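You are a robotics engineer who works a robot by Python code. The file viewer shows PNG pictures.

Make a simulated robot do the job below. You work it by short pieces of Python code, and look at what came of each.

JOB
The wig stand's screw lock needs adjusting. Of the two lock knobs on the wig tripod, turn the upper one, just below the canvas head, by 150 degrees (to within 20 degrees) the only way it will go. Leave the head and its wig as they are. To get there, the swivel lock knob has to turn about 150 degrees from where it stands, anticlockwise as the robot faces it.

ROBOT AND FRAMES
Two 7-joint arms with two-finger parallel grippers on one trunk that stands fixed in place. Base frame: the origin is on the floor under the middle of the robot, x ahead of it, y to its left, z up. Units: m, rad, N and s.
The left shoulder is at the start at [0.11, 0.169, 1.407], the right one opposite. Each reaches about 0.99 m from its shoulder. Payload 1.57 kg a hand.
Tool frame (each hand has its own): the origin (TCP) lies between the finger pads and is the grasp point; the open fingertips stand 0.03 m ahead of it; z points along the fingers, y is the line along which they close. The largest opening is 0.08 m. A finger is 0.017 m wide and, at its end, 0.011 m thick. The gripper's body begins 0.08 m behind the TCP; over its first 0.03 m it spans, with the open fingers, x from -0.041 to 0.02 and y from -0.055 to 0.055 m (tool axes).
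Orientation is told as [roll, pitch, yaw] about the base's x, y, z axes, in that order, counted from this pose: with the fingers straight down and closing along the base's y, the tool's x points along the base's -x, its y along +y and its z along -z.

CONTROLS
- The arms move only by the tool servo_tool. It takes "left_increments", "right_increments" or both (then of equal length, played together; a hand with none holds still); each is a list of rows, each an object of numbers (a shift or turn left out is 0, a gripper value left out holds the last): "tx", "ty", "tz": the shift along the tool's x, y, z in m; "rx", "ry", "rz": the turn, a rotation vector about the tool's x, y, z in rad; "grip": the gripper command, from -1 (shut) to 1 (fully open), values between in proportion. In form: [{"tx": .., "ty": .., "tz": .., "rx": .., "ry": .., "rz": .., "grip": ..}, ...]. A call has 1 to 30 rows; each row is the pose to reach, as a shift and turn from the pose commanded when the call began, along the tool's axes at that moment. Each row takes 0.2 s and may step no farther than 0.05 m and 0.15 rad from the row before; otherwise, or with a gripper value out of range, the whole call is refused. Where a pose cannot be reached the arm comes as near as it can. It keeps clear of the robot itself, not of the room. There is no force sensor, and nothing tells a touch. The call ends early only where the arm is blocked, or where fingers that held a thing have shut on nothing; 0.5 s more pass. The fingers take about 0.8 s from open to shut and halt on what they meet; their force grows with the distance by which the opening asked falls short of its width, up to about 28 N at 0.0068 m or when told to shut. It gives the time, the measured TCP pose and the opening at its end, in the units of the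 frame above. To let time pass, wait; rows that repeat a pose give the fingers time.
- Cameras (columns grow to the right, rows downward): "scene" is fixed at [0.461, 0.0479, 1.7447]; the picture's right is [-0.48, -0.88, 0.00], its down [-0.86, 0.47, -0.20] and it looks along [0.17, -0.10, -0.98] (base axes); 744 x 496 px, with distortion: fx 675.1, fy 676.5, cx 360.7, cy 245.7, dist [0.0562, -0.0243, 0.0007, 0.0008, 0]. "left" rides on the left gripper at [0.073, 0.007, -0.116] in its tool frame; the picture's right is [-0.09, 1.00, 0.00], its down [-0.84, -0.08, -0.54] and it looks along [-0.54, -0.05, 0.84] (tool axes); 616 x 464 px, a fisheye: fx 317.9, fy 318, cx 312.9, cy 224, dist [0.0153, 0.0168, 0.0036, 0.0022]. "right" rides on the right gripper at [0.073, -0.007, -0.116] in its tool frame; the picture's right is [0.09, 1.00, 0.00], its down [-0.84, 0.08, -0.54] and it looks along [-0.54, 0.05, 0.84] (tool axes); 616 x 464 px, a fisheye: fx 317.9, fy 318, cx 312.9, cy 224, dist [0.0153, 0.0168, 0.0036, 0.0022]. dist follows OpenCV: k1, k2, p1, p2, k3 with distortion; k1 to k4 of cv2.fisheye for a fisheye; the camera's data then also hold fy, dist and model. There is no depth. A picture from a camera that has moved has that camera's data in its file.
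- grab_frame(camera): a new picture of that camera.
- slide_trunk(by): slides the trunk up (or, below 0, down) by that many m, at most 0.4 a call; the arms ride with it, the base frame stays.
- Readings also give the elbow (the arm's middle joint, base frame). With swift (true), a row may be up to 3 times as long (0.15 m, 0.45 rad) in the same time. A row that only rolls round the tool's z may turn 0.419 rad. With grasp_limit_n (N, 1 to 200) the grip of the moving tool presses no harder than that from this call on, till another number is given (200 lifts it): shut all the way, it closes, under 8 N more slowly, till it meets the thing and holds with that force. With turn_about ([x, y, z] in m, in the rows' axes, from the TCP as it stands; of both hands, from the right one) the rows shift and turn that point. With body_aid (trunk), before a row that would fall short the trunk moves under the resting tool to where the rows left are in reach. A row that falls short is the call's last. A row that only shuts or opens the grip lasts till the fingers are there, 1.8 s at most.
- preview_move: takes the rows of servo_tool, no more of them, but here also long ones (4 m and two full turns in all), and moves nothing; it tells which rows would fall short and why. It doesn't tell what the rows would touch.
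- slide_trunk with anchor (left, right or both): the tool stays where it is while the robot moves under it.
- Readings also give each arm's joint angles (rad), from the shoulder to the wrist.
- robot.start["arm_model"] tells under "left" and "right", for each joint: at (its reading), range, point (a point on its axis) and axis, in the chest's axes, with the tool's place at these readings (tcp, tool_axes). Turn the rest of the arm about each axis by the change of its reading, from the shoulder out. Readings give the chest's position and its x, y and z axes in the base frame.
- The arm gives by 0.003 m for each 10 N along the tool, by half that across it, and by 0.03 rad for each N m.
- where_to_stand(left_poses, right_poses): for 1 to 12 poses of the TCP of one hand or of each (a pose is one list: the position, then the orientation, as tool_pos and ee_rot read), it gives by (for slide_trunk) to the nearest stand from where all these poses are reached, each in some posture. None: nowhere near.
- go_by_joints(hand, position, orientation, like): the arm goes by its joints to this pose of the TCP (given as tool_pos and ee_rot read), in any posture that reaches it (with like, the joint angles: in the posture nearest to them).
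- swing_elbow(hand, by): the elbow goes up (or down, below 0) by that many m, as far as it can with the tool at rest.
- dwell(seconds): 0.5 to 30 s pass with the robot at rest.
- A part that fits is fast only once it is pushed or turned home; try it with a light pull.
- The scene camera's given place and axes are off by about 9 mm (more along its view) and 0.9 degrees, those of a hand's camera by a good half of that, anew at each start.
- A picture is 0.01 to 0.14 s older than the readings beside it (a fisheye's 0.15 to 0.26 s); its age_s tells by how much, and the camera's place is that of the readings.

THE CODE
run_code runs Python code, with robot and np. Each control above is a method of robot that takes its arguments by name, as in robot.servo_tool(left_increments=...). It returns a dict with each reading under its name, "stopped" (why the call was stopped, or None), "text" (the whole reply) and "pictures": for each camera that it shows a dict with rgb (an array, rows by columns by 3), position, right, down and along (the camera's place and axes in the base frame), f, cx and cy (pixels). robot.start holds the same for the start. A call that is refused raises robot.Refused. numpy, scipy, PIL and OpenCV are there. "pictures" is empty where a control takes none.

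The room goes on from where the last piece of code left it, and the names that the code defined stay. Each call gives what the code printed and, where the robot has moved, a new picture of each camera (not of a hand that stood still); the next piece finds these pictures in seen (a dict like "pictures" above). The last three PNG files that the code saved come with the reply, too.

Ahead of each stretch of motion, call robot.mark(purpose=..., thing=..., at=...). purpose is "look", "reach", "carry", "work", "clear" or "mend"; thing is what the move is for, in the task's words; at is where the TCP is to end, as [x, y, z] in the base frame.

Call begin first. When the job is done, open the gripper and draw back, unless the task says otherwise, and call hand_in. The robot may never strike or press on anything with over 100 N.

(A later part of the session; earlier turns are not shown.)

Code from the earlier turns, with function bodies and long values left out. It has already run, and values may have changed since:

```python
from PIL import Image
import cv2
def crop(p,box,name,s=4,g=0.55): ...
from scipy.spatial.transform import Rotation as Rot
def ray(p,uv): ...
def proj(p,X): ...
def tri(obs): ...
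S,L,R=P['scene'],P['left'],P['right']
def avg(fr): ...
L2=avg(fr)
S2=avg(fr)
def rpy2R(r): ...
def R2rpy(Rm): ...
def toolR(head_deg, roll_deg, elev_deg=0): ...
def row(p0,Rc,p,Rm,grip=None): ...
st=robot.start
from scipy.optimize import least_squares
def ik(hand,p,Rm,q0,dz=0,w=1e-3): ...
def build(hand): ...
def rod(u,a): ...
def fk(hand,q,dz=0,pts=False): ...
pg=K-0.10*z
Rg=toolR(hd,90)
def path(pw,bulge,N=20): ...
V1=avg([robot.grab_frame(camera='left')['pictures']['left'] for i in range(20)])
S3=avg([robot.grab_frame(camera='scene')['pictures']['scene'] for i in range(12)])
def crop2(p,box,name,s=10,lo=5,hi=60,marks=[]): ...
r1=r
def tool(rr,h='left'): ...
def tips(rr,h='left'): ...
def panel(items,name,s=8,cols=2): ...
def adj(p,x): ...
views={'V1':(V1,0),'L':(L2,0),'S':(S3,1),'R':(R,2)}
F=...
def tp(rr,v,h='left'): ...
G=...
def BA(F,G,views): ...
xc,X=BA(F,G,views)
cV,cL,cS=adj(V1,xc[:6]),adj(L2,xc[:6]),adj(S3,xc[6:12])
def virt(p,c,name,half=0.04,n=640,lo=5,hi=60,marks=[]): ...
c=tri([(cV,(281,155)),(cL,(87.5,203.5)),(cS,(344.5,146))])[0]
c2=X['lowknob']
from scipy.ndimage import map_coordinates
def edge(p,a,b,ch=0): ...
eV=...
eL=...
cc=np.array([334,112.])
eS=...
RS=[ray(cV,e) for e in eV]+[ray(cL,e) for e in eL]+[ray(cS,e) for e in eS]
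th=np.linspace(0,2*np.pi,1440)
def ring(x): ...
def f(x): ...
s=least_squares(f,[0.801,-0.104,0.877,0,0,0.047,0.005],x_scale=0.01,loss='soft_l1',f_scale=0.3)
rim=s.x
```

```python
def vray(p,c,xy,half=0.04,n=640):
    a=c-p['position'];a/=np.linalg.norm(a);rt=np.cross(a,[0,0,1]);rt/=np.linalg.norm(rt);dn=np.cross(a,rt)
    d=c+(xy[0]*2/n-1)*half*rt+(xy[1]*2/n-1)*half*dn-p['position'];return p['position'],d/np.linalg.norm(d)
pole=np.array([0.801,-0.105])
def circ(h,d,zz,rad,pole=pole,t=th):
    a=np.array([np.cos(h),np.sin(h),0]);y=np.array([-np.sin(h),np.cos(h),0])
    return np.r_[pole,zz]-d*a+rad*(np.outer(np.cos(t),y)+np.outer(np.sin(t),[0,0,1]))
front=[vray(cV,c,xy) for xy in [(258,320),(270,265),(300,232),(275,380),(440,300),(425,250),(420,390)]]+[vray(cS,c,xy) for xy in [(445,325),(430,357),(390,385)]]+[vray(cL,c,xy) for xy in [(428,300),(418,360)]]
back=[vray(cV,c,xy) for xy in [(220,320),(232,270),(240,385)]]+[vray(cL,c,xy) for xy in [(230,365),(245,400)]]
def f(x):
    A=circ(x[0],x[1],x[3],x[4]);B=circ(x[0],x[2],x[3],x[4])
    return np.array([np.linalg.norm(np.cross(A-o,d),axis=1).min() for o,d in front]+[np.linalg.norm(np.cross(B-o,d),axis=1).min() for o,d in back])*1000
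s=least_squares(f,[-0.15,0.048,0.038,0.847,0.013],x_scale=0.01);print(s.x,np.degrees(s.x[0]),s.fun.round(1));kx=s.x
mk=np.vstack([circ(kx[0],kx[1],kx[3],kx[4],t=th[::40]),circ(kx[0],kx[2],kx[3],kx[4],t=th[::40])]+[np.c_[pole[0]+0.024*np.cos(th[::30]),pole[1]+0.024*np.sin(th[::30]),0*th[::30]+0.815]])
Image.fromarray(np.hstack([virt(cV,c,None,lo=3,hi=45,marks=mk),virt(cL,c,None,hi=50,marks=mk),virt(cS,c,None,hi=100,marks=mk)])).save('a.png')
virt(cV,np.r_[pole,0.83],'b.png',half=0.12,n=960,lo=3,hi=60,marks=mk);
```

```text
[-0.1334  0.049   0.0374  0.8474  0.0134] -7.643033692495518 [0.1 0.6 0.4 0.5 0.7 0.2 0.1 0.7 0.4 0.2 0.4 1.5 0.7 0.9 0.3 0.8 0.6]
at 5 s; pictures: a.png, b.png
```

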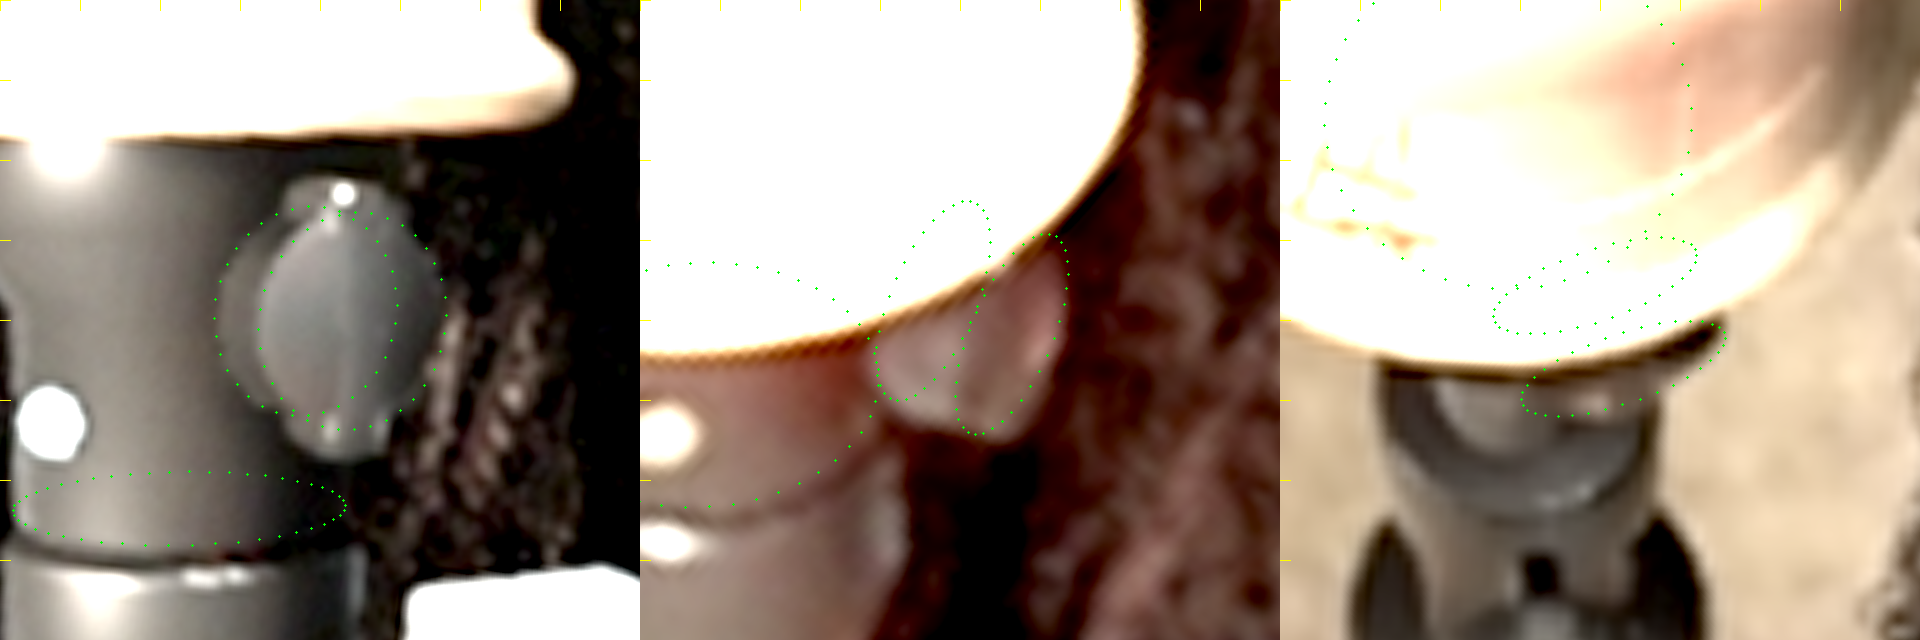

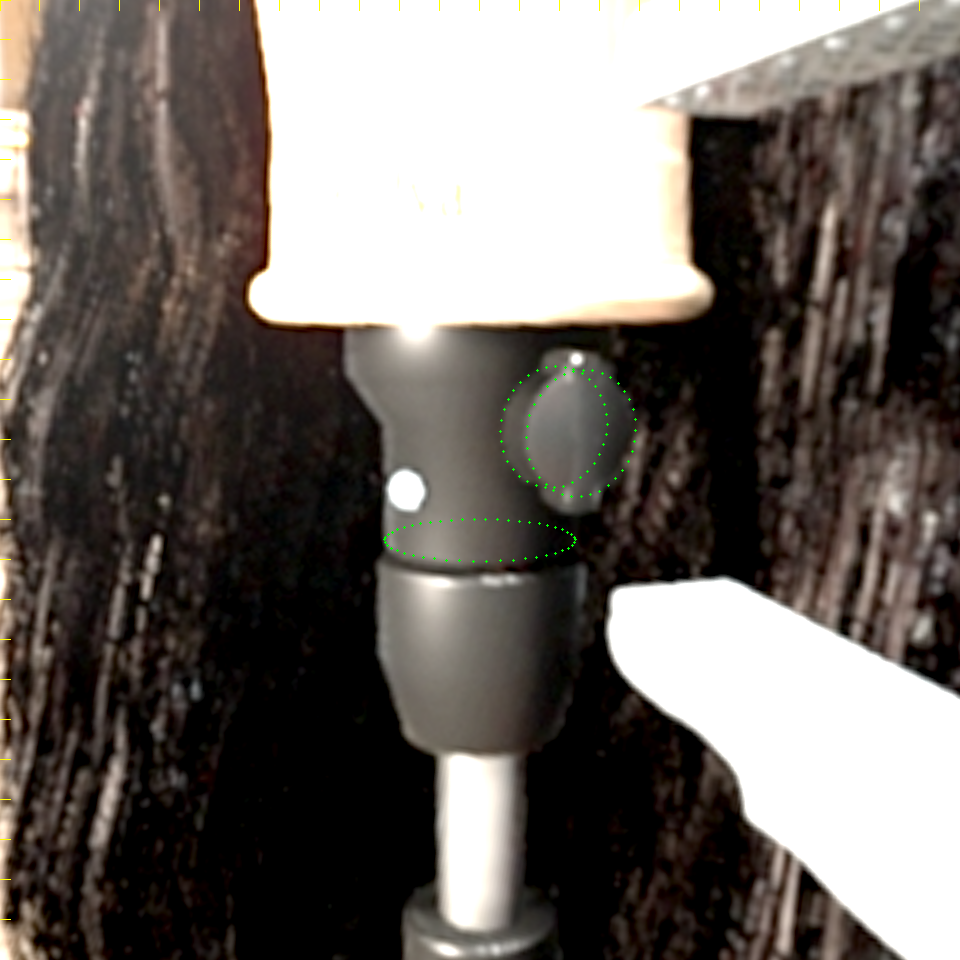

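```python
h=kx[0];a=np.array([np.cos(h),np.sin(h),0]);yv=np.array([-np.sin(h),np.cos(h),0]);O=np.r_[pole,kx[3]]
def loc(P_):return np.array([-(P_-O)@a,(P_-O)@yv,P_[2]])
for uv in [(373,135),(375,150),(373,165),(371,180),(370,195),(382,208),(410,170)]:
    o,d=ray(cS,uv);print(uv,loc(o+d*(0.85-o[2])/d[2]))
o,d=ray(cV,(290,266))
for t in [0.18,0.2,0.22,0.24,0.26,0.28,0.3]:print(loc(o+d*t))
T=tri([(cS,(382,208)),(cL,(129,130)),(cV,(52,250))]);print(T,loc(T[0]))
g=[O-dd*a+yy*yv for dd in np.arange(0.04,0.16,0.01) for yy in (-0.035,0,0.035)]
crop2(S2,(300,90,440,230),'a.png',7,0,110,proj(cS,g))
crop2(V1,(30,100,460,330),'b.png',3,0,60,proj(cV,g))
```

```text
(373, 135) [ 0.0395 -0.0417  0.85  ]
(375, 150) [ 0.0612 -0.0363  0.85  ]
(373, 165) [ 0.0806 -0.0258  0.85  ]
(371, 180) [ 0.0999 -0.0153  0.85  ]
(370, 195) [ 0.1195 -0.0063  0.85  ]
(382, 208) [ 0.1427 -0.015   0.85  ]
(410, 170) [ 0.1058 -0.0712  0.85  ]
[ 0.1423 -0.0131  0.856 ]
[ 0.1297 -0.0284  0.8535]
[ 0.1171 -0.0437  0.8509]
[ 0.1045 -0.059   0.8484]
[ 0.0919 -0.0743  0.8458]
[ 0.0792 -0.0897  0.8433]
[ 0.0666 -0.105   0.8408]
(array([ 0.7126, -0.1405,  0.6026]), [0.0007, 0.0032, 0.0032]) [ 0.0829 -0.0469  0.6026]
at 5 s; pictures: a.png, b.png
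```

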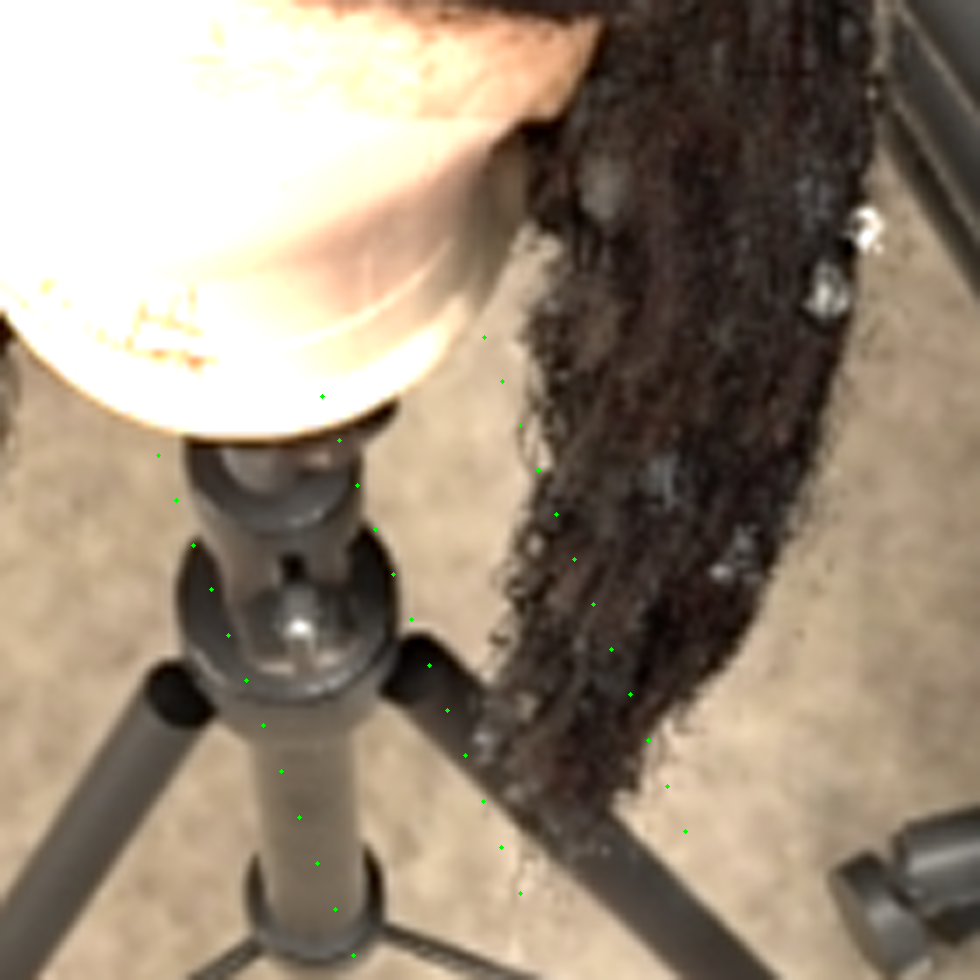

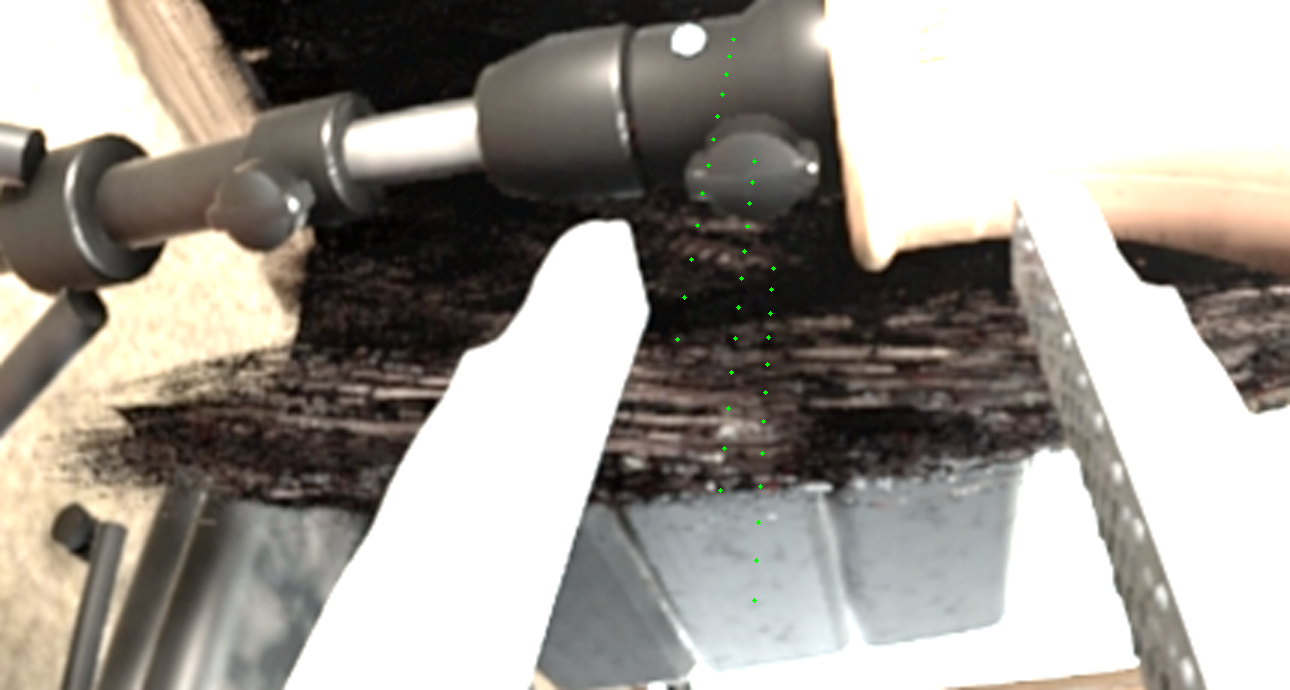

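```python
pc,Rcm=pg.copy(),Rg.copy()   # commanded pose
def plan(p,Rm,N,grip=None):
    rv=Rot.from_matrix(Rcm.T@Rm).as_rotvec()
    return [row(pc,Rcm,pc+(p-pc)*s,Rcm@Rot.from_rotvec(rv*s).as_matrix(),grip) for s in np.linspace(0,1,N+1)[1:]]
hd=np.degrees(h);p2=O-0.11*a;R2=toolR(hd,180)
rows=plan(p2,R2,12,0.0)
ext=[row(pc,Rcm,O-0.068*a,toolR(hd,rr)) for rr in (180,130,80,20)]
pv=robot.preview_move(left_increments=rows+ext)['text'];print(pv)
if pv.startswith('every'):
    robot.mark(purpose='reach',thing='upper lock knob (swivel lock knob)',at=[float(v) for v in p2])
    r2=robot.servo_tool(left_increments=rows);print(r2['text']);pc,Rcm=p2,R2
    print(p2,Rot.from_matrix(R2.T@tool(r2)[1]).as_rotvec())
    V2=avg([robot.grab_frame(camera='left')['pictures']['left'] for i in range(16)])
    cV2=adj(V2,xc[:6])
    virt(cV2,c,'a.png',half=0.05,n=900,lo=3,hi=60,marks=mk)
    print({n:proj(cV2,X[n]) for n in X})
```

```text
left hand would fall short: row 12, 13, 14 (row 12: joint 7 at its end (1 is at the shoulder); short by 0.005 m and 0.105 rad; another posture of the arm reaches the last pose; with body_aid the robot looks for a place from which the rows are in reach)
at 5 s; pictures: scene
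```

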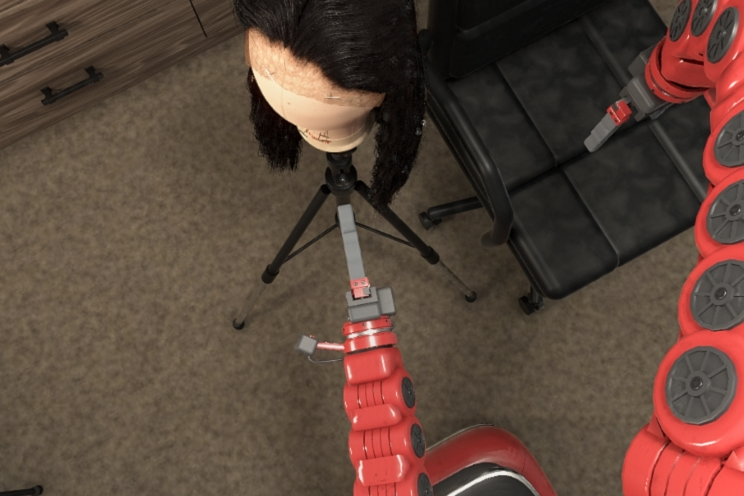

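```python
R2=toolR(hd,0)
rows=plan(p2,R2,12,0.0)
ext=[row(pc,Rcm,O-0.068*a,toolR(hd,rr)) for rr in (0,-40,-80,-120,-165)]
pv=robot.preview_move(left_increments=rows+ext)['text'];print(pv)
if pv.startswith('every'):
    robot.mark(purpose='reach',thing='upper lock knob (swivel lock knob)',at=[float(v) for v in p2])
    r2=robot.servo_tool(left_increments=rows);print(r2['text']);pc,Rcm=p2,R2
    print(p2,Rot.from_matrix(R2.T@tool(r2)[1]).as_rotvec())
    V2=avg([robot.grab_frame(camera='left')['pictures']['left'] for i in range(16)])
    cV2=adj(V2,xc[:6])
    virt(cV2,c,'a.png',half=0.05,n=900,lo=3,hi=60,marks=mk)
    print({n:proj(cV2,X[n]) for n in X})
```

```text
left hand would fall short: row 16, 17 (row 16: the arm can't take that pose from this posture; short by 0.002 m and 5.428 rad; another posture of the arm reaches the last pose; with body_aid the robot looks for a place from which the rows are in reach)
at 5 s; pictures: scene
```

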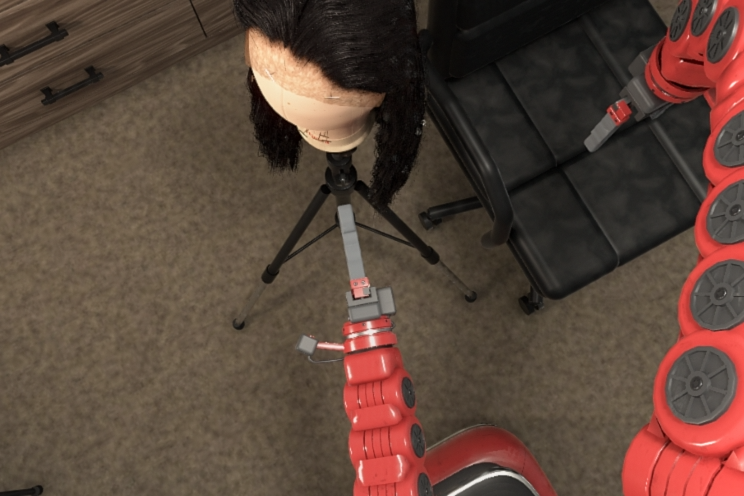

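```python
for e in ext[3:]:
    v=np.array([e['rx'],e['ry'],e['rz']]);n=np.linalg.norm(v);v=v/n*(n-2*np.pi);e['rx'],e['ry'],e['rz']=map(float,v)
pv=robot.preview_move(left_increments=rows+ext)['text'];print(pv)
if pv.startswith('every'):
    robot.mark(purpose='reach',thing='upper lock knob (swivel lock knob)',at=[float(v) for v in p2])
    r2=robot.servo_tool(left_increments=rows);print(r2['text']);pc,Rcm=p2,R2
    print(p2,Rot.from_matrix(R2.T@tool(r2)[1]).as_rotvec())
    V2=avg([robot.grab_frame(camera='left')['pictures']['left'] for i in range(16)])
    cV2=adj(V2,xc[:6])
    virt(cV2,c,'a.png',half=0.05,n=900,lo=3,hi=60,marks=mk)
    print({n:proj(cV2,X[n]) for n in X})
```

```text
every row is in reach
t: 8.7
left_tool_pos: [0.6931, -0.0906, 0.8477]
left_ee_rot: [-2.316, -1.566, 2.189]
left_gripper_width: 0.0396
left_joint angles: [-0.525, 0.164, -0.051, 0.14, 0.721, 0.236, -0.686]
left_elbow: [0.2969, 0.031, 0.9355]
right_tool_pos: [0.5855, -0.4049, 0.9541]
right_ee_rot: [0.003, 0.003, -0.002]
right_gripper_width: 0.0801
right_joint angles: [-0.421, 0.658, 0.637, -0.108, -0.403, -0.429, -0.71]
right_elbow: [0.4512, -0.2925, 1.2964]
left joints allow a turn about the tool's z of: [2.269, -3.665]
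trunk travel left (down, up): [-0.721, 0.169]
chest position: [0.0037, -0.0023, 1.3218]
chest axes: [[1.0, 0.0, -0.0028], [0.0, 1.0, 0.0008], [0.0028, -0.0008, 1.0]]
[ 0.692  -0.0904  0.8474] [-0.0064 -0.0033 -0.0035]
{'a': array([[353.3314, 219.475 ]]), 'H': array([[375.841 , 202.6783]]), 'rivet': array([[341.9159, 111.0265]]), 'pinA': array([[380.7577, 264.8195]]), 'pinB': array([[365.9963, 271.5962]]), 'legL': array([[ 318.4648, -261.8244]]), 'legR': array([[ 210.8378, -271.0376]]), 'col1': array([[ 266.1774, -224.5662]]), 'col2': array([[283.5075, -71.481 ]]), 'lowknob': array([[ 290.4732, -119.6998]]), 'footL': array([[183.9728, 598.494 ]]), 'footR': array([[470.9272, 516.3492]]), 'hub': array([[368.8423, 729.9407]])}
at 9 s; pictures: scene, left, a.png
```

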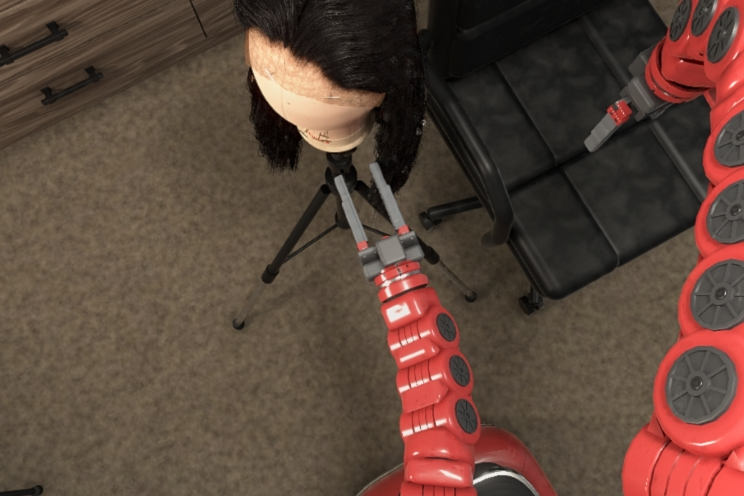

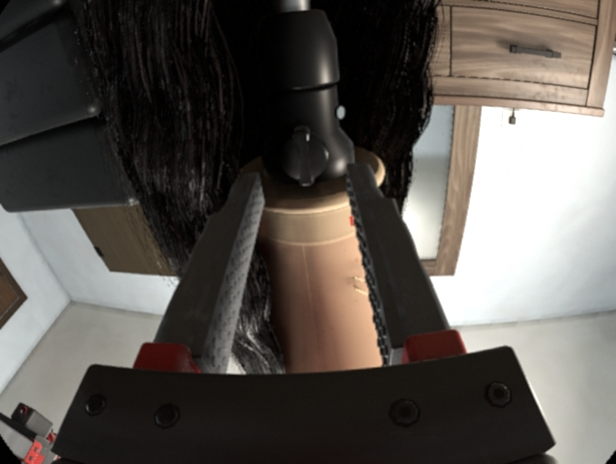

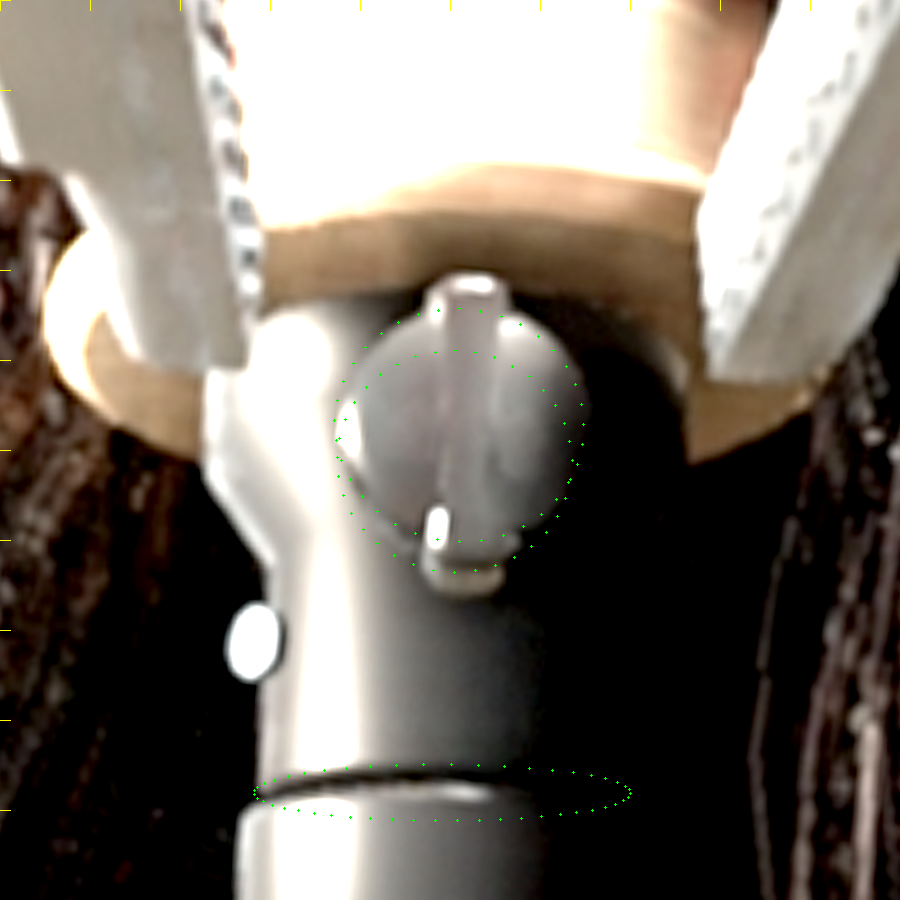

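```python
S4=avg([robot.grab_frame(camera='scene')['pictures']['scene'] for i in range(12)]);cS4=adj(S4,xc[6:12])
panel([(V2,(305,157),40,[],70),(V2,(345,135),40,proj(cV2,np.vstack([X['rivet'],tips(r2)])),120),(V2,(260,190),40,proj(cV2,tips(r2)),120),(V2,(360,190),40,proj(cV2,tips(r2)),120)],'a.png',s=7)
panel([(S4,(360,180),45,proj(cS4,tips(r2)),200),(V2,(360,265),45,proj(cV2,[X['pinA'],X['pinB'],X['a']]),255)],'b.png',s=10)
rr_=ring(rim)[::20]-[0,0,0.004]
virt(cV2,c,'c.png',half=0.06,n=900,lo=2,hi=35,marks=rr_);
```

```text
at 9 s; pictures: a.png, b.png, c.png
```

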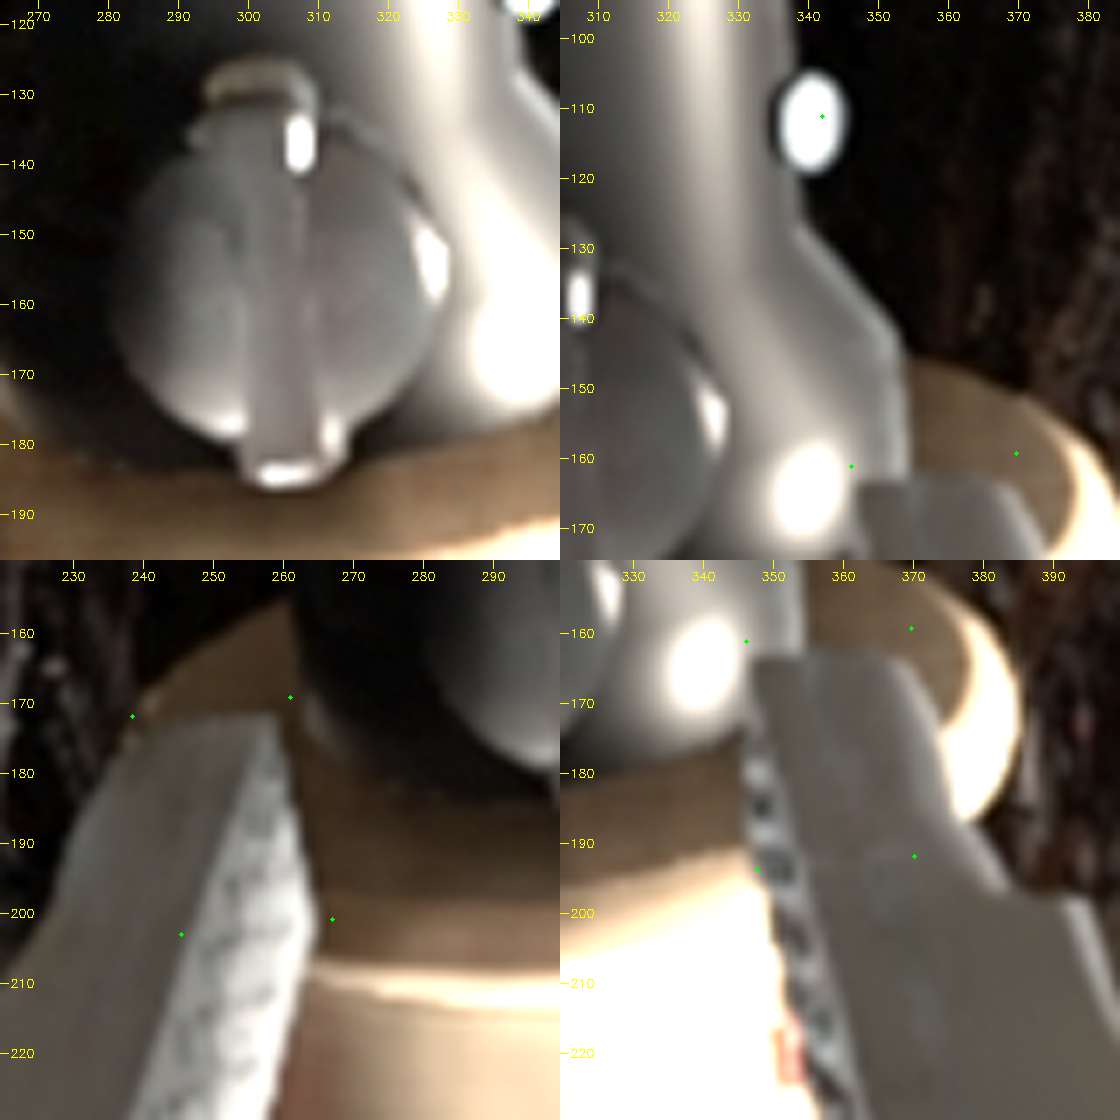

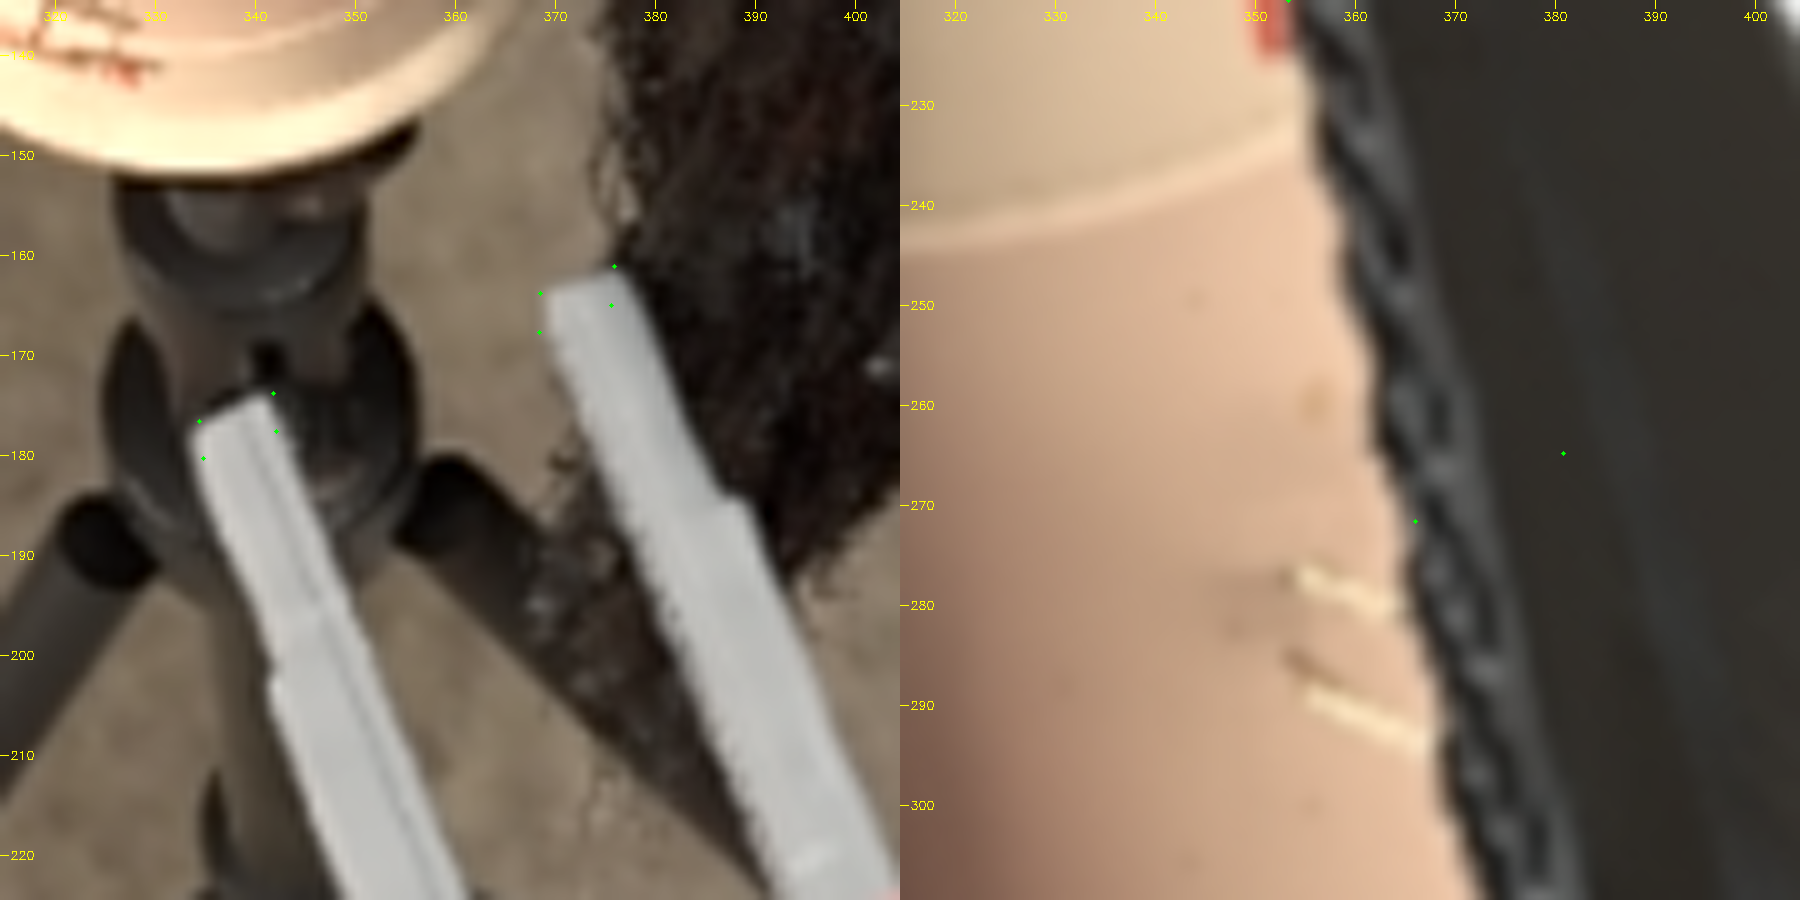

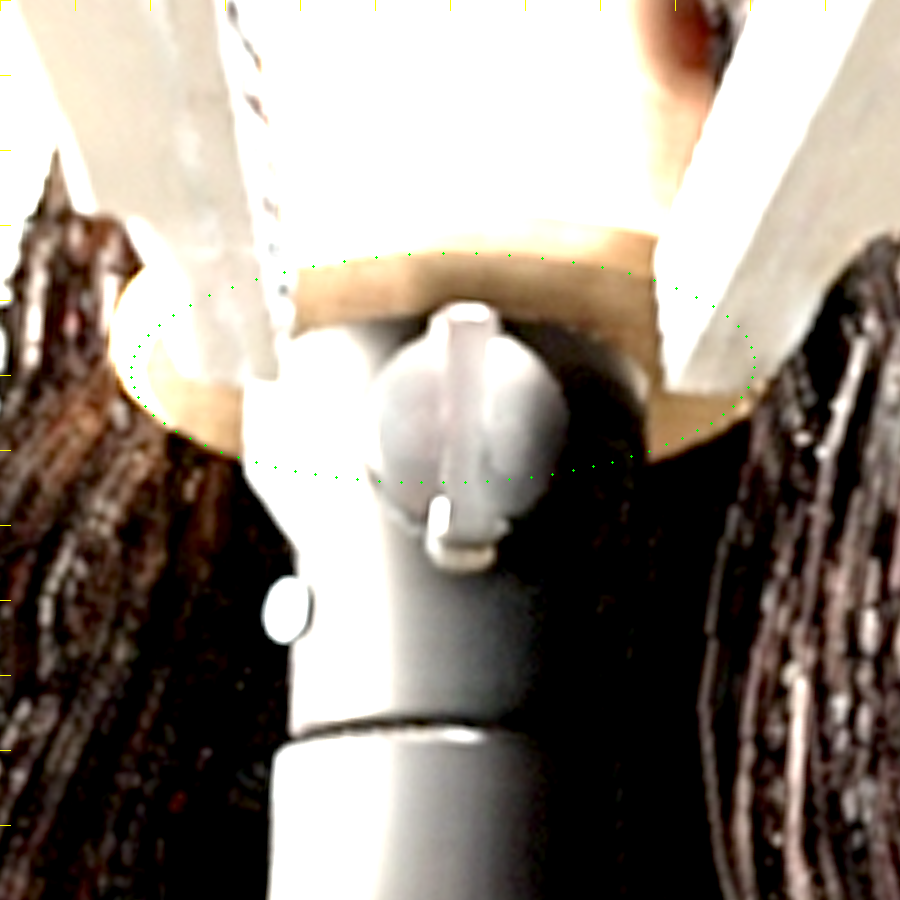

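```python
views['V2']=(V2,0)
F['rivet'][1]['V2']=(340.4,111.9)
F['fin']=(0.7,{'V1':tuple(proj(cV,vray(cV,c,(338,319))[0]+vray(cV,c,(338,319))[1])[0]),'V2':(303.8,155.5)})
G+=[('V2',r2,'left',-1,1,0,(259.2,171.7),0.7),('V2',r2,'left',-1,-1,0,(265.3,202.5),1.2),('V2',r2,'left',1,1,0,(346.3,163),0.7),('V2',r2,'left',1,-1,0,(346.7,194),1.5),
('S',r2,'left',1,-1,0,(341.6,173.8),0.6),('S',r2,'left',-1,-1,0,(368.7,163.4),0.6)]
xc,X=BA(F,G,views)
cV,cL,cS,cV2=adj(V1,xc[:6]),adj(L2,xc[:6]),adj(S3,xc[6:12]),adj(V2,xc[:6])
print(loc(X['fin']))
RS=[ray(cV,e) for e in eV[:14]+eV[15:18]+eV[19:]]+[ray(cL,e) for e in eL]+[ray(cS,e) for e in eS[3:]]+[ray(cV2,e) for e in [(385,172),(356,146),(261,155),(245,166),(372,153)]]
def f(x):
    cc=ring(x);return np.array([(np.linalg.norm(np.cross(cc-o,d),axis=1).min()-x[6]) for o,d in RS])*1000
s=least_squares(f,rim,x_scale=0.01,loss='soft_l1',f_scale=0.3);print(s.x,s.fun.round(1));rim=s.x
rg_=ring(rim);i=np.argmin(np.linalg.norm(rg_-X['fin'],axis=1));print('gap',rg_[i,2]-rim[6]-X['fin'][2])
print('heading',np.degrees(np.arctan2(*(rim[:2]-X['fin'][:2])[::-1])),np.degrees(np.arctan2(*(X['col2'][:2]-X['fin'][:2])[::-1])))
for half in [0.0125,0.015,0.0175,0.0205]:
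    print(half,[round(1000*((half+0.0115)*np.sin(t)+0.0055*np.cos(t)),1) for t in np.radians([30,35,40,45,50])],round(1000*np.hypot(half+0.0115,0.0085),1))
```

```text
[ 0.0022 -0.0005  0.0116 -0.0064  0.0063  0.0077] [ 0.0049 -0.0013 -0.0024  0.0107  0.0013 -0.0034] [-0.0001 -0.0012 -0.0005  0.0045 -0.0008 -0.0016] [0.0005 0.0005] 
res [-0.   0.1  0.1  0.4  0.1  0.3  0.1  0.2  0.1 -1.5 -0.5 -0.9  0.1  0.2
 -0.6  0.3  0.4 -0.3  0.1  0.2  0.4  0.  -0.1 -0.2 -0.4 -0.   0.1  0.
  0.2  0.1  0.1  0.1  0.  -0.3  0.1 -0.   0.6  0.2 -0.  -0.  -0.   0.1
  0.1  0.1  0.2  0.4  0.5  0.2 -0.3  0.1  0.1 -0.   0.2 -0.1  0.1 -0.
 -0.5 -0.1 -0.4 -0.4 -0.2  0.  -0.  -0.2  0.  -0.3 -0.1 -0.2 -0.1  0.1
  0.1 -0.5  0.1  0.1  0.1 -0.1 -0.6  0.5 -0.2  0.5  0.5  0.2  1.2  0.2
 -0.6  0.3 -0.1  0.2 -2.8  1.2 -1.3  0.7 -0.4  0.1  0.8 -0.1  0.6 -0.4
  1.3 -3.3  0.6 -1.6 -0.4 -2.6  0.6 -0.6 -0.2  0.   0.3  0.2]
a [ 0.7622 -0.0732  0.8956]
H [ 0.786  -0.0574  0.897 ]
rivet [ 0.7928 -0.079   0.8316]
pinA [ 0.762  -0.054   0.9346]
pinB [ 0.752  -0.0648  0.9319]
legL [ 0.7962 -0.072   0.5836]
legR [ 0.7747 -0.1288  0.5804]
col1 [ 0.8016 -0.1057  0.5983]
col2 [ 0.8024 -0.1055  0.7086]
lowknob [ 0.7666 -0.0932  0.6941]
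footL [0.7528 0.2383 0.0134]
footR [ 0.528  -0.3216  0.0021]
hub [ 0.8036 -0.1073  0.2676]
fin [ 0.7572 -0.0997  0.8476]
[ 0.0441 -0.0005  0.8476]
[ 0.8002 -0.1047  0.8768 -0.009  -0.0083  0.0502  0.0049] [ 0.  -0.   0.2 -0.2 -0.  -0.4  0.1 -0.2 -0.5  0.2 -0.1  0.3  0.3  0.2
 -0.5  0.3 -0.2 -0.3  0.2  0.2  0.2 -0.1 -0.2 -0.1  0.1  0.3  0.1  0.2
  0.1 -0.1  0.1  0.2  0.5 -0.2  0.2 -0.  -0.7 -0.4 -0.3 -0.1 -0.3 -0.
  0.1  0.   0.1  0.2  0.5  0.  -0.4  0.4 -0.2 -0.8]
gap 0.023788839812540874
heading -6.7270388401647585 -7.360147226597598
0.0125 [np.float64(16.8), np.float64(18.3), np.float64(19.6), np.float64(20.9), np.float64(21.9)] 25.5
0.015 [np.float64(18.0), np.float64(19.7), np.float64(21.2), np.float64(22.6), np.float64(23.8)] 27.8
0.0175 [np.float64(19.3), np.float64(21.1), np.float64(22.9), np.float64(24.4), np.float64(25.8)] 30.2
0.0205 [np.float64(20.8), np.float64(22.9), np.float64(24.8), np.float64(26.5), np.float64(28.0)] 33.1
at 9 s; pictures: none, as the robot has not moved
```

```python
hd=-7.1;a=toolR(hd,0)[:,2];KC=X['fin'].copy()
def gp(roll,back=0,sh=0.003):
    Rm=toolR(hd,roll);return KC-(0.025+back)*a+sh*Rm[:,0],Rm
def go(poses,grips=None,**kw):
    global pc,Rcm
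    rows=[row(pc,Rcm,p,Rm,None if grips is None else grips[i]) for i,(p,Rm) in enumerate(poses)]
    rr=robot.servo_tool(left_increments=rows,**kw);pc,Rcm=poses[-1]
    p,Rm=tool(rr);print('stopped',rr['stopped'],'t',rr['t'],'err',p-pc,Rot.from_matrix(Rcm.T@Rm).as_rotvec(),'width',rr['left_gripper_width'],rr['left_joint angles']);return rr
def look(name='a.png',hi=60):
    V=avg([robot.grab_frame(camera='left')['pictures']['left'] for i in range(10)])
    virt(adj(V,xc[:6]),KC,name,half=0.05,n=900,lo=3,hi=hi,marks=np.vstack([KC,X['rivet'],ring(rim)[::20]-[0,0,rim[6]]]));return V
poses=[gp(32*min(1,s*1.4),0.041*(1-s)**1.3,0.003*min(1,s*1.4)) for s in np.linspace(0,1,8)[1:]]
robot.mark(purpose='reach',thing='upper lock knob (swivel lock knob)',at=[float(v) for v in poses[-1][0]])
r3=go(poses);V3=look()
```

```text
stopped None t 10.8 err [ 0.0012 -0.0003  0.0015] [ 0.0013 -0.0028 -0.0017] width 0.0396 [-0.555, 0.284, -0.016, -0.038, 0.559, 0.321, -0.923]
at 11 s; pictures: scene, left, a.png
```

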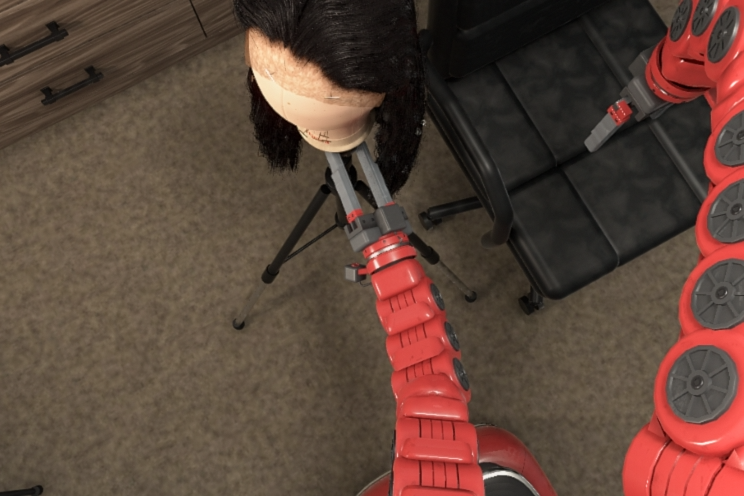

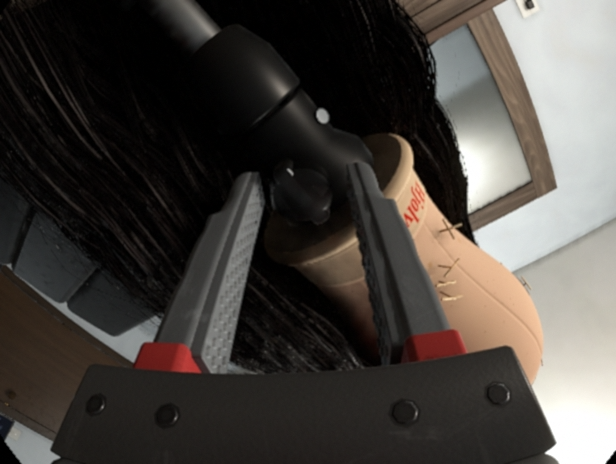

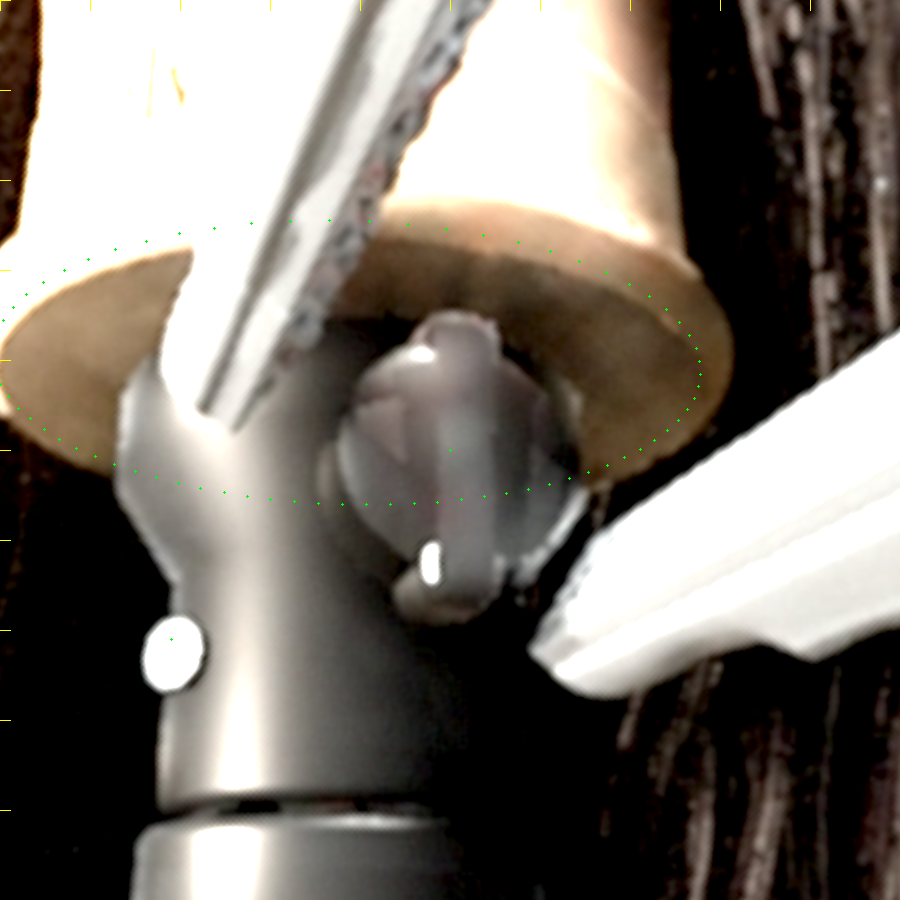

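```python
cV3=adj(V3,xc[:6])
panel([(V3,(303,190),45,proj(cV3,[KC]),60),(V3,(425,215),45,proj(cV3,[X['a'],X['H'],X['pinA']]),220),(V3,(440,270),45,proj(cV3,[X['pinA'],X['pinB']]),220),(V3,(320,120),45,proj(cV3,[X['rivet']]),220)],'a.png',s=6)
print(r3['text'])
```

```text
t: 10.8
left_tool_pos: [0.7338, -0.0953, 0.8466]
left_ee_rot: [1.574, -1.014, -1.7]
left_gripper_width: 0.0396
left_joint angles: [-0.555, 0.284, -0.016, -0.038, 0.559, 0.321, -0.923]
left_elbow: [0.3598, 0.0071, 0.9813]
right_tool_pos: [0.5853, -0.4052, 0.9539]
right_ee_rot: [0.003, 0.003, -0.003]
right_gripper_width: 0.0801
right_joint angles: [-0.421, 0.658, 0.639, -0.108, -0.403, -0.428, -0.71]
right_elbow: [0.4512, -0.2925, 1.2964]
left joints allow a turn about the tool's z of: [0.0, 0.0]
trunk travel left (down, up): [-0.721, 0.169]
chest position: [0.0039, -0.0006, 1.3224]
chest axes: [[1.0, -0.0001, -0.003], [0.0001, 1.0, 0.0011], [0.003, -0.0011, 1.0]]
at 11 s; pictures: a.png
```

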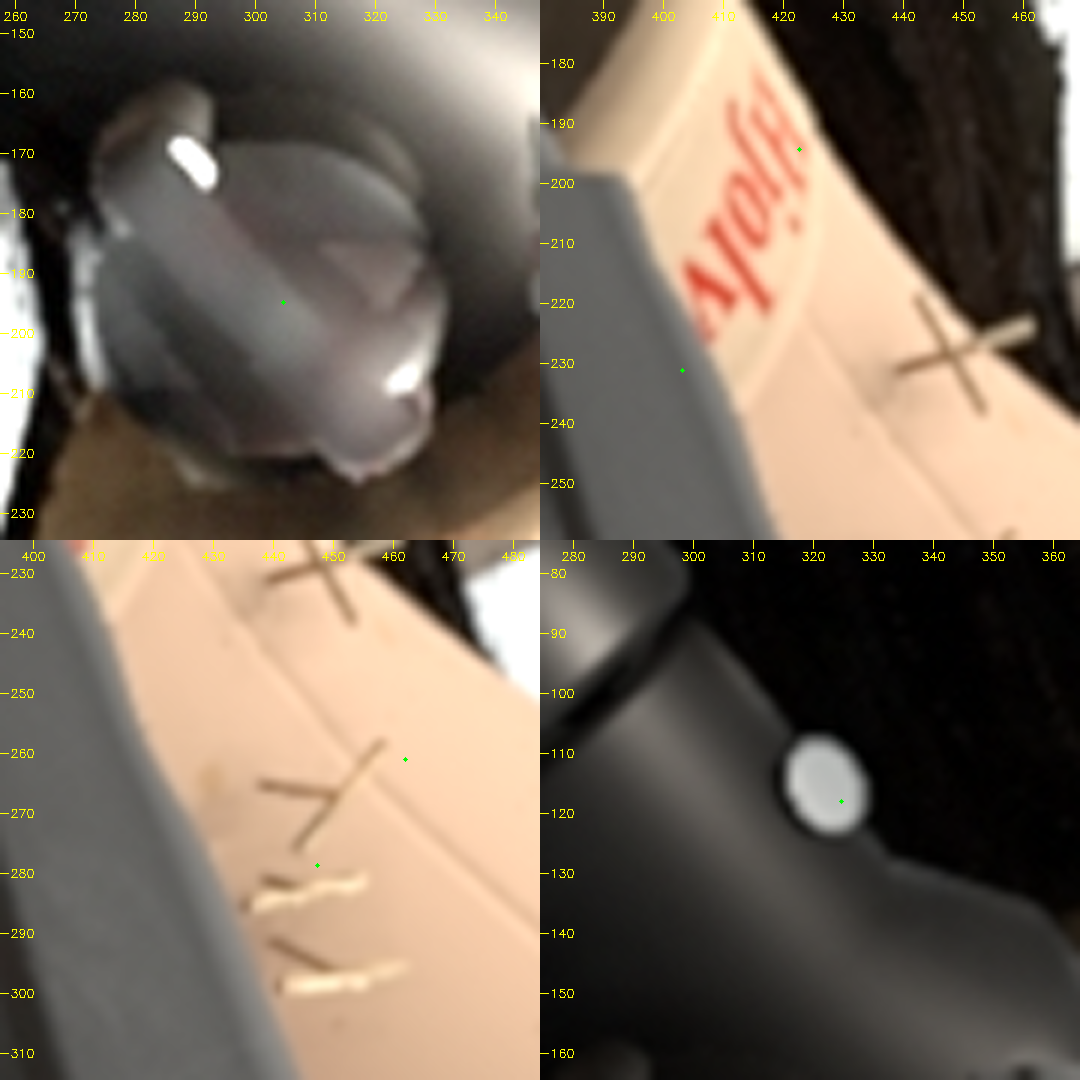

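```python
views['V3']=(V3,0)
F['rivet'][1]['V3']=(322,115.1);F['pinA'][1]['V3']=(458.2,258);F['pinB'][1]['V3']=(443.6,275.7);F['H'][1]['V3']=(419,191);F['fin'][1]['V3']=(301,191.3)
def BA2(F,G,views):
    names=list(F);X0=[X[n] for n in names];hv=[v for v in views if views[v][1]==0];o=20+3*len(names)
    def cams_(x):
        cams={v:adj(p,x[6*i:6*i+6]) for v,(p,i) in views.items()};cn=dict(cams)
        for k,v in enumerate(hv):cn[v]=adj(cams[v],x[o+6*k:o+6*k+6])
        return cams,cn
    def f(x):
        cams,cn=cams_(x)
        res=[x[:6]/[.004,.004,.009,.008,.008,.008],x[6:12]/[.007,.007,.015,.014,.014,.014],x[12:18]/[.004,.004,.009,.008,.008,.008],x[18:20]/[.001,.0007],x[o:]/np.tile([.0007]*3+[.0015]*3,len(hv))]
        for j,n in enumerate(names):
            for v,uv in F[n][1].items():res.append((proj(cn[v],x[20+3*j:23+3*j])[0]-uv)/F[n][0])
        for v,rr,h,s,xs,ey,uv,sg in G:
            res.append((proj(cams[v],tp(rr,[xs*0.0085,s*(rr[h+'_gripper_width']/2+ey+x[19]),0.03+x[18]],h))[0]-uv)/sg)
        return np.concatenate(res)
    s=least_squares(f,np.r_[xc[:20],np.ravel(X0),np.zeros(6*len(hv))],loss='soft_l1',x_scale=0.01)
    print(s.x[:6],s.x[18:20],dict(zip(hv,s.x[o:].reshape(-1,6))),np.abs(s.fun).max())
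    return s.x,{n:s.x[20+3*j:23+3*j] for j,n in enumerate(names)},cams_(s.x)
xc2,X2,(cm,cn)=BA2(F,G,views);print(X2['fin'],X2['rivet'],X2['col2'])
A=lambda p:np.stack([p['right'],p['down'],p['along']],1)
fin3=cm['V3']['position']+A(cm['V3'])@A(cn['V3']).T@(X2['fin']-cn['V3']['position'])
p,Rm=tool(r3);print('knob in tool',Rm.T@(fin3-p))
print(robot.preview_move(left_increments=[row(pc,Rcm,*gp(t)) for t in np.linspace(32,-46,11)[1:]])['text'])
```

```text
[ 0.0021  0.0002  0.0114 -0.0032  0.0065  0.0066] [0.0001 0.0005] {'V1': array([-0.0004,  0.0002,  0.0004, -0.0003, -0.0003,  0.0001]), 'L': array([ 0.0001,  0.0001,  0.0001,  0.    ,  0.0002, -0.0001]), 'V2': array([ 0.0001, -0.0004, -0.0001,  0.0003,  0.0001,  0.0001]), 'V3': array([ 0.0011,  0.0011, -0.0002, -0.0005,  0.0006, -0.    ])} 3.3879959454413164
[ 0.7569 -0.0997  0.847 ] [ 0.7926 -0.0789  0.8311] [ 0.8019 -0.1055  0.7081]
knob in tool [-0.0001 -0.0021  0.0243]
every row is in reach
at 11 s; pictures: scene
```

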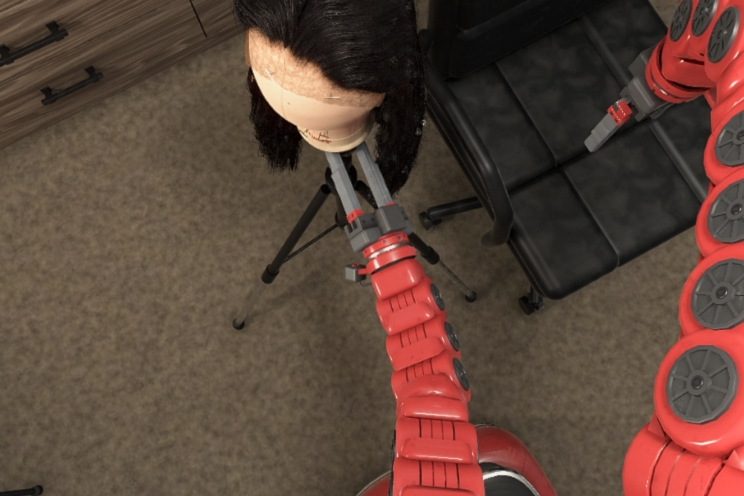

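```python
xc=xc2;X=X2;KT=X['fin'].copy()
KC=KC+np.array([0,-0.0002,-0.003])
robot.mark(purpose='reach',thing='upper lock knob (swivel lock knob)',at=[float(v) for v in gp(32)[0]])
r4=go([gp(32),gp(32)],[0.0,-1],grasp_limit_n=22)
def look(name='a.png',hi=60):
    V=avg([robot.grab_frame(camera='left')['pictures']['left'] for i in range(10)])
    virt(adj(V,xc[:6]),KT,name,half=0.05,n=900,lo=3,hi=hi,marks=np.vstack([KT,X['rivet'],ring(rim)[::20]-[0,0,rim[6]]]));return V
V4=look();print(r4['text'])
```

```text
stopped None t 12.2 err [-0.0024  0.0008  0.005 ] [ 0.0032  0.0004 -0.0007] width 0.0396 [-0.564, 0.26, -0.01, 0.003, 0.604, 0.293, -0.988]
t: 12.2
left_tool_pos: [0.7302, -0.0944, 0.8471]
left_ee_rot: [1.567, -1.013, -1.694]
left_gripper_width: 0.0396
left_joint angles: [-0.564, 0.26, -0.01, 0.003, 0.604, 0.293, -0.988]
left_elbow: [0.3503, 0.0103, 0.9755]
left hand out of reach, approached as far as the arm can: row 1 (row 1: the arm can't take that pose from this posture; short by 0.005 m and 0.0 rad)
right_tool_pos: [0.5853, -0.4048, 0.9542]
right_ee_rot: [0.003, 0.003, -0.002]
right_gripper_width: 0.0801
right_joint angles: [-0.422, 0.66, 0.639, -0.108, -0.405, -0.429, -0.71]
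right_elbow: [0.4512, -0.2925, 1.2964]
left joints allow a turn about the tool's z of: [2.094, -4.014]
trunk travel left (down, up): [-0.721, 0.169]
chest position: [0.003, 0.0001, 1.3216]
chest axes: [[1.0, 0.0, -0.0028], [0.0, 1.0, 0.0008], [0.0028, -0.0008, 1.0]]
at 12 s; pictures: scene, a.png
```

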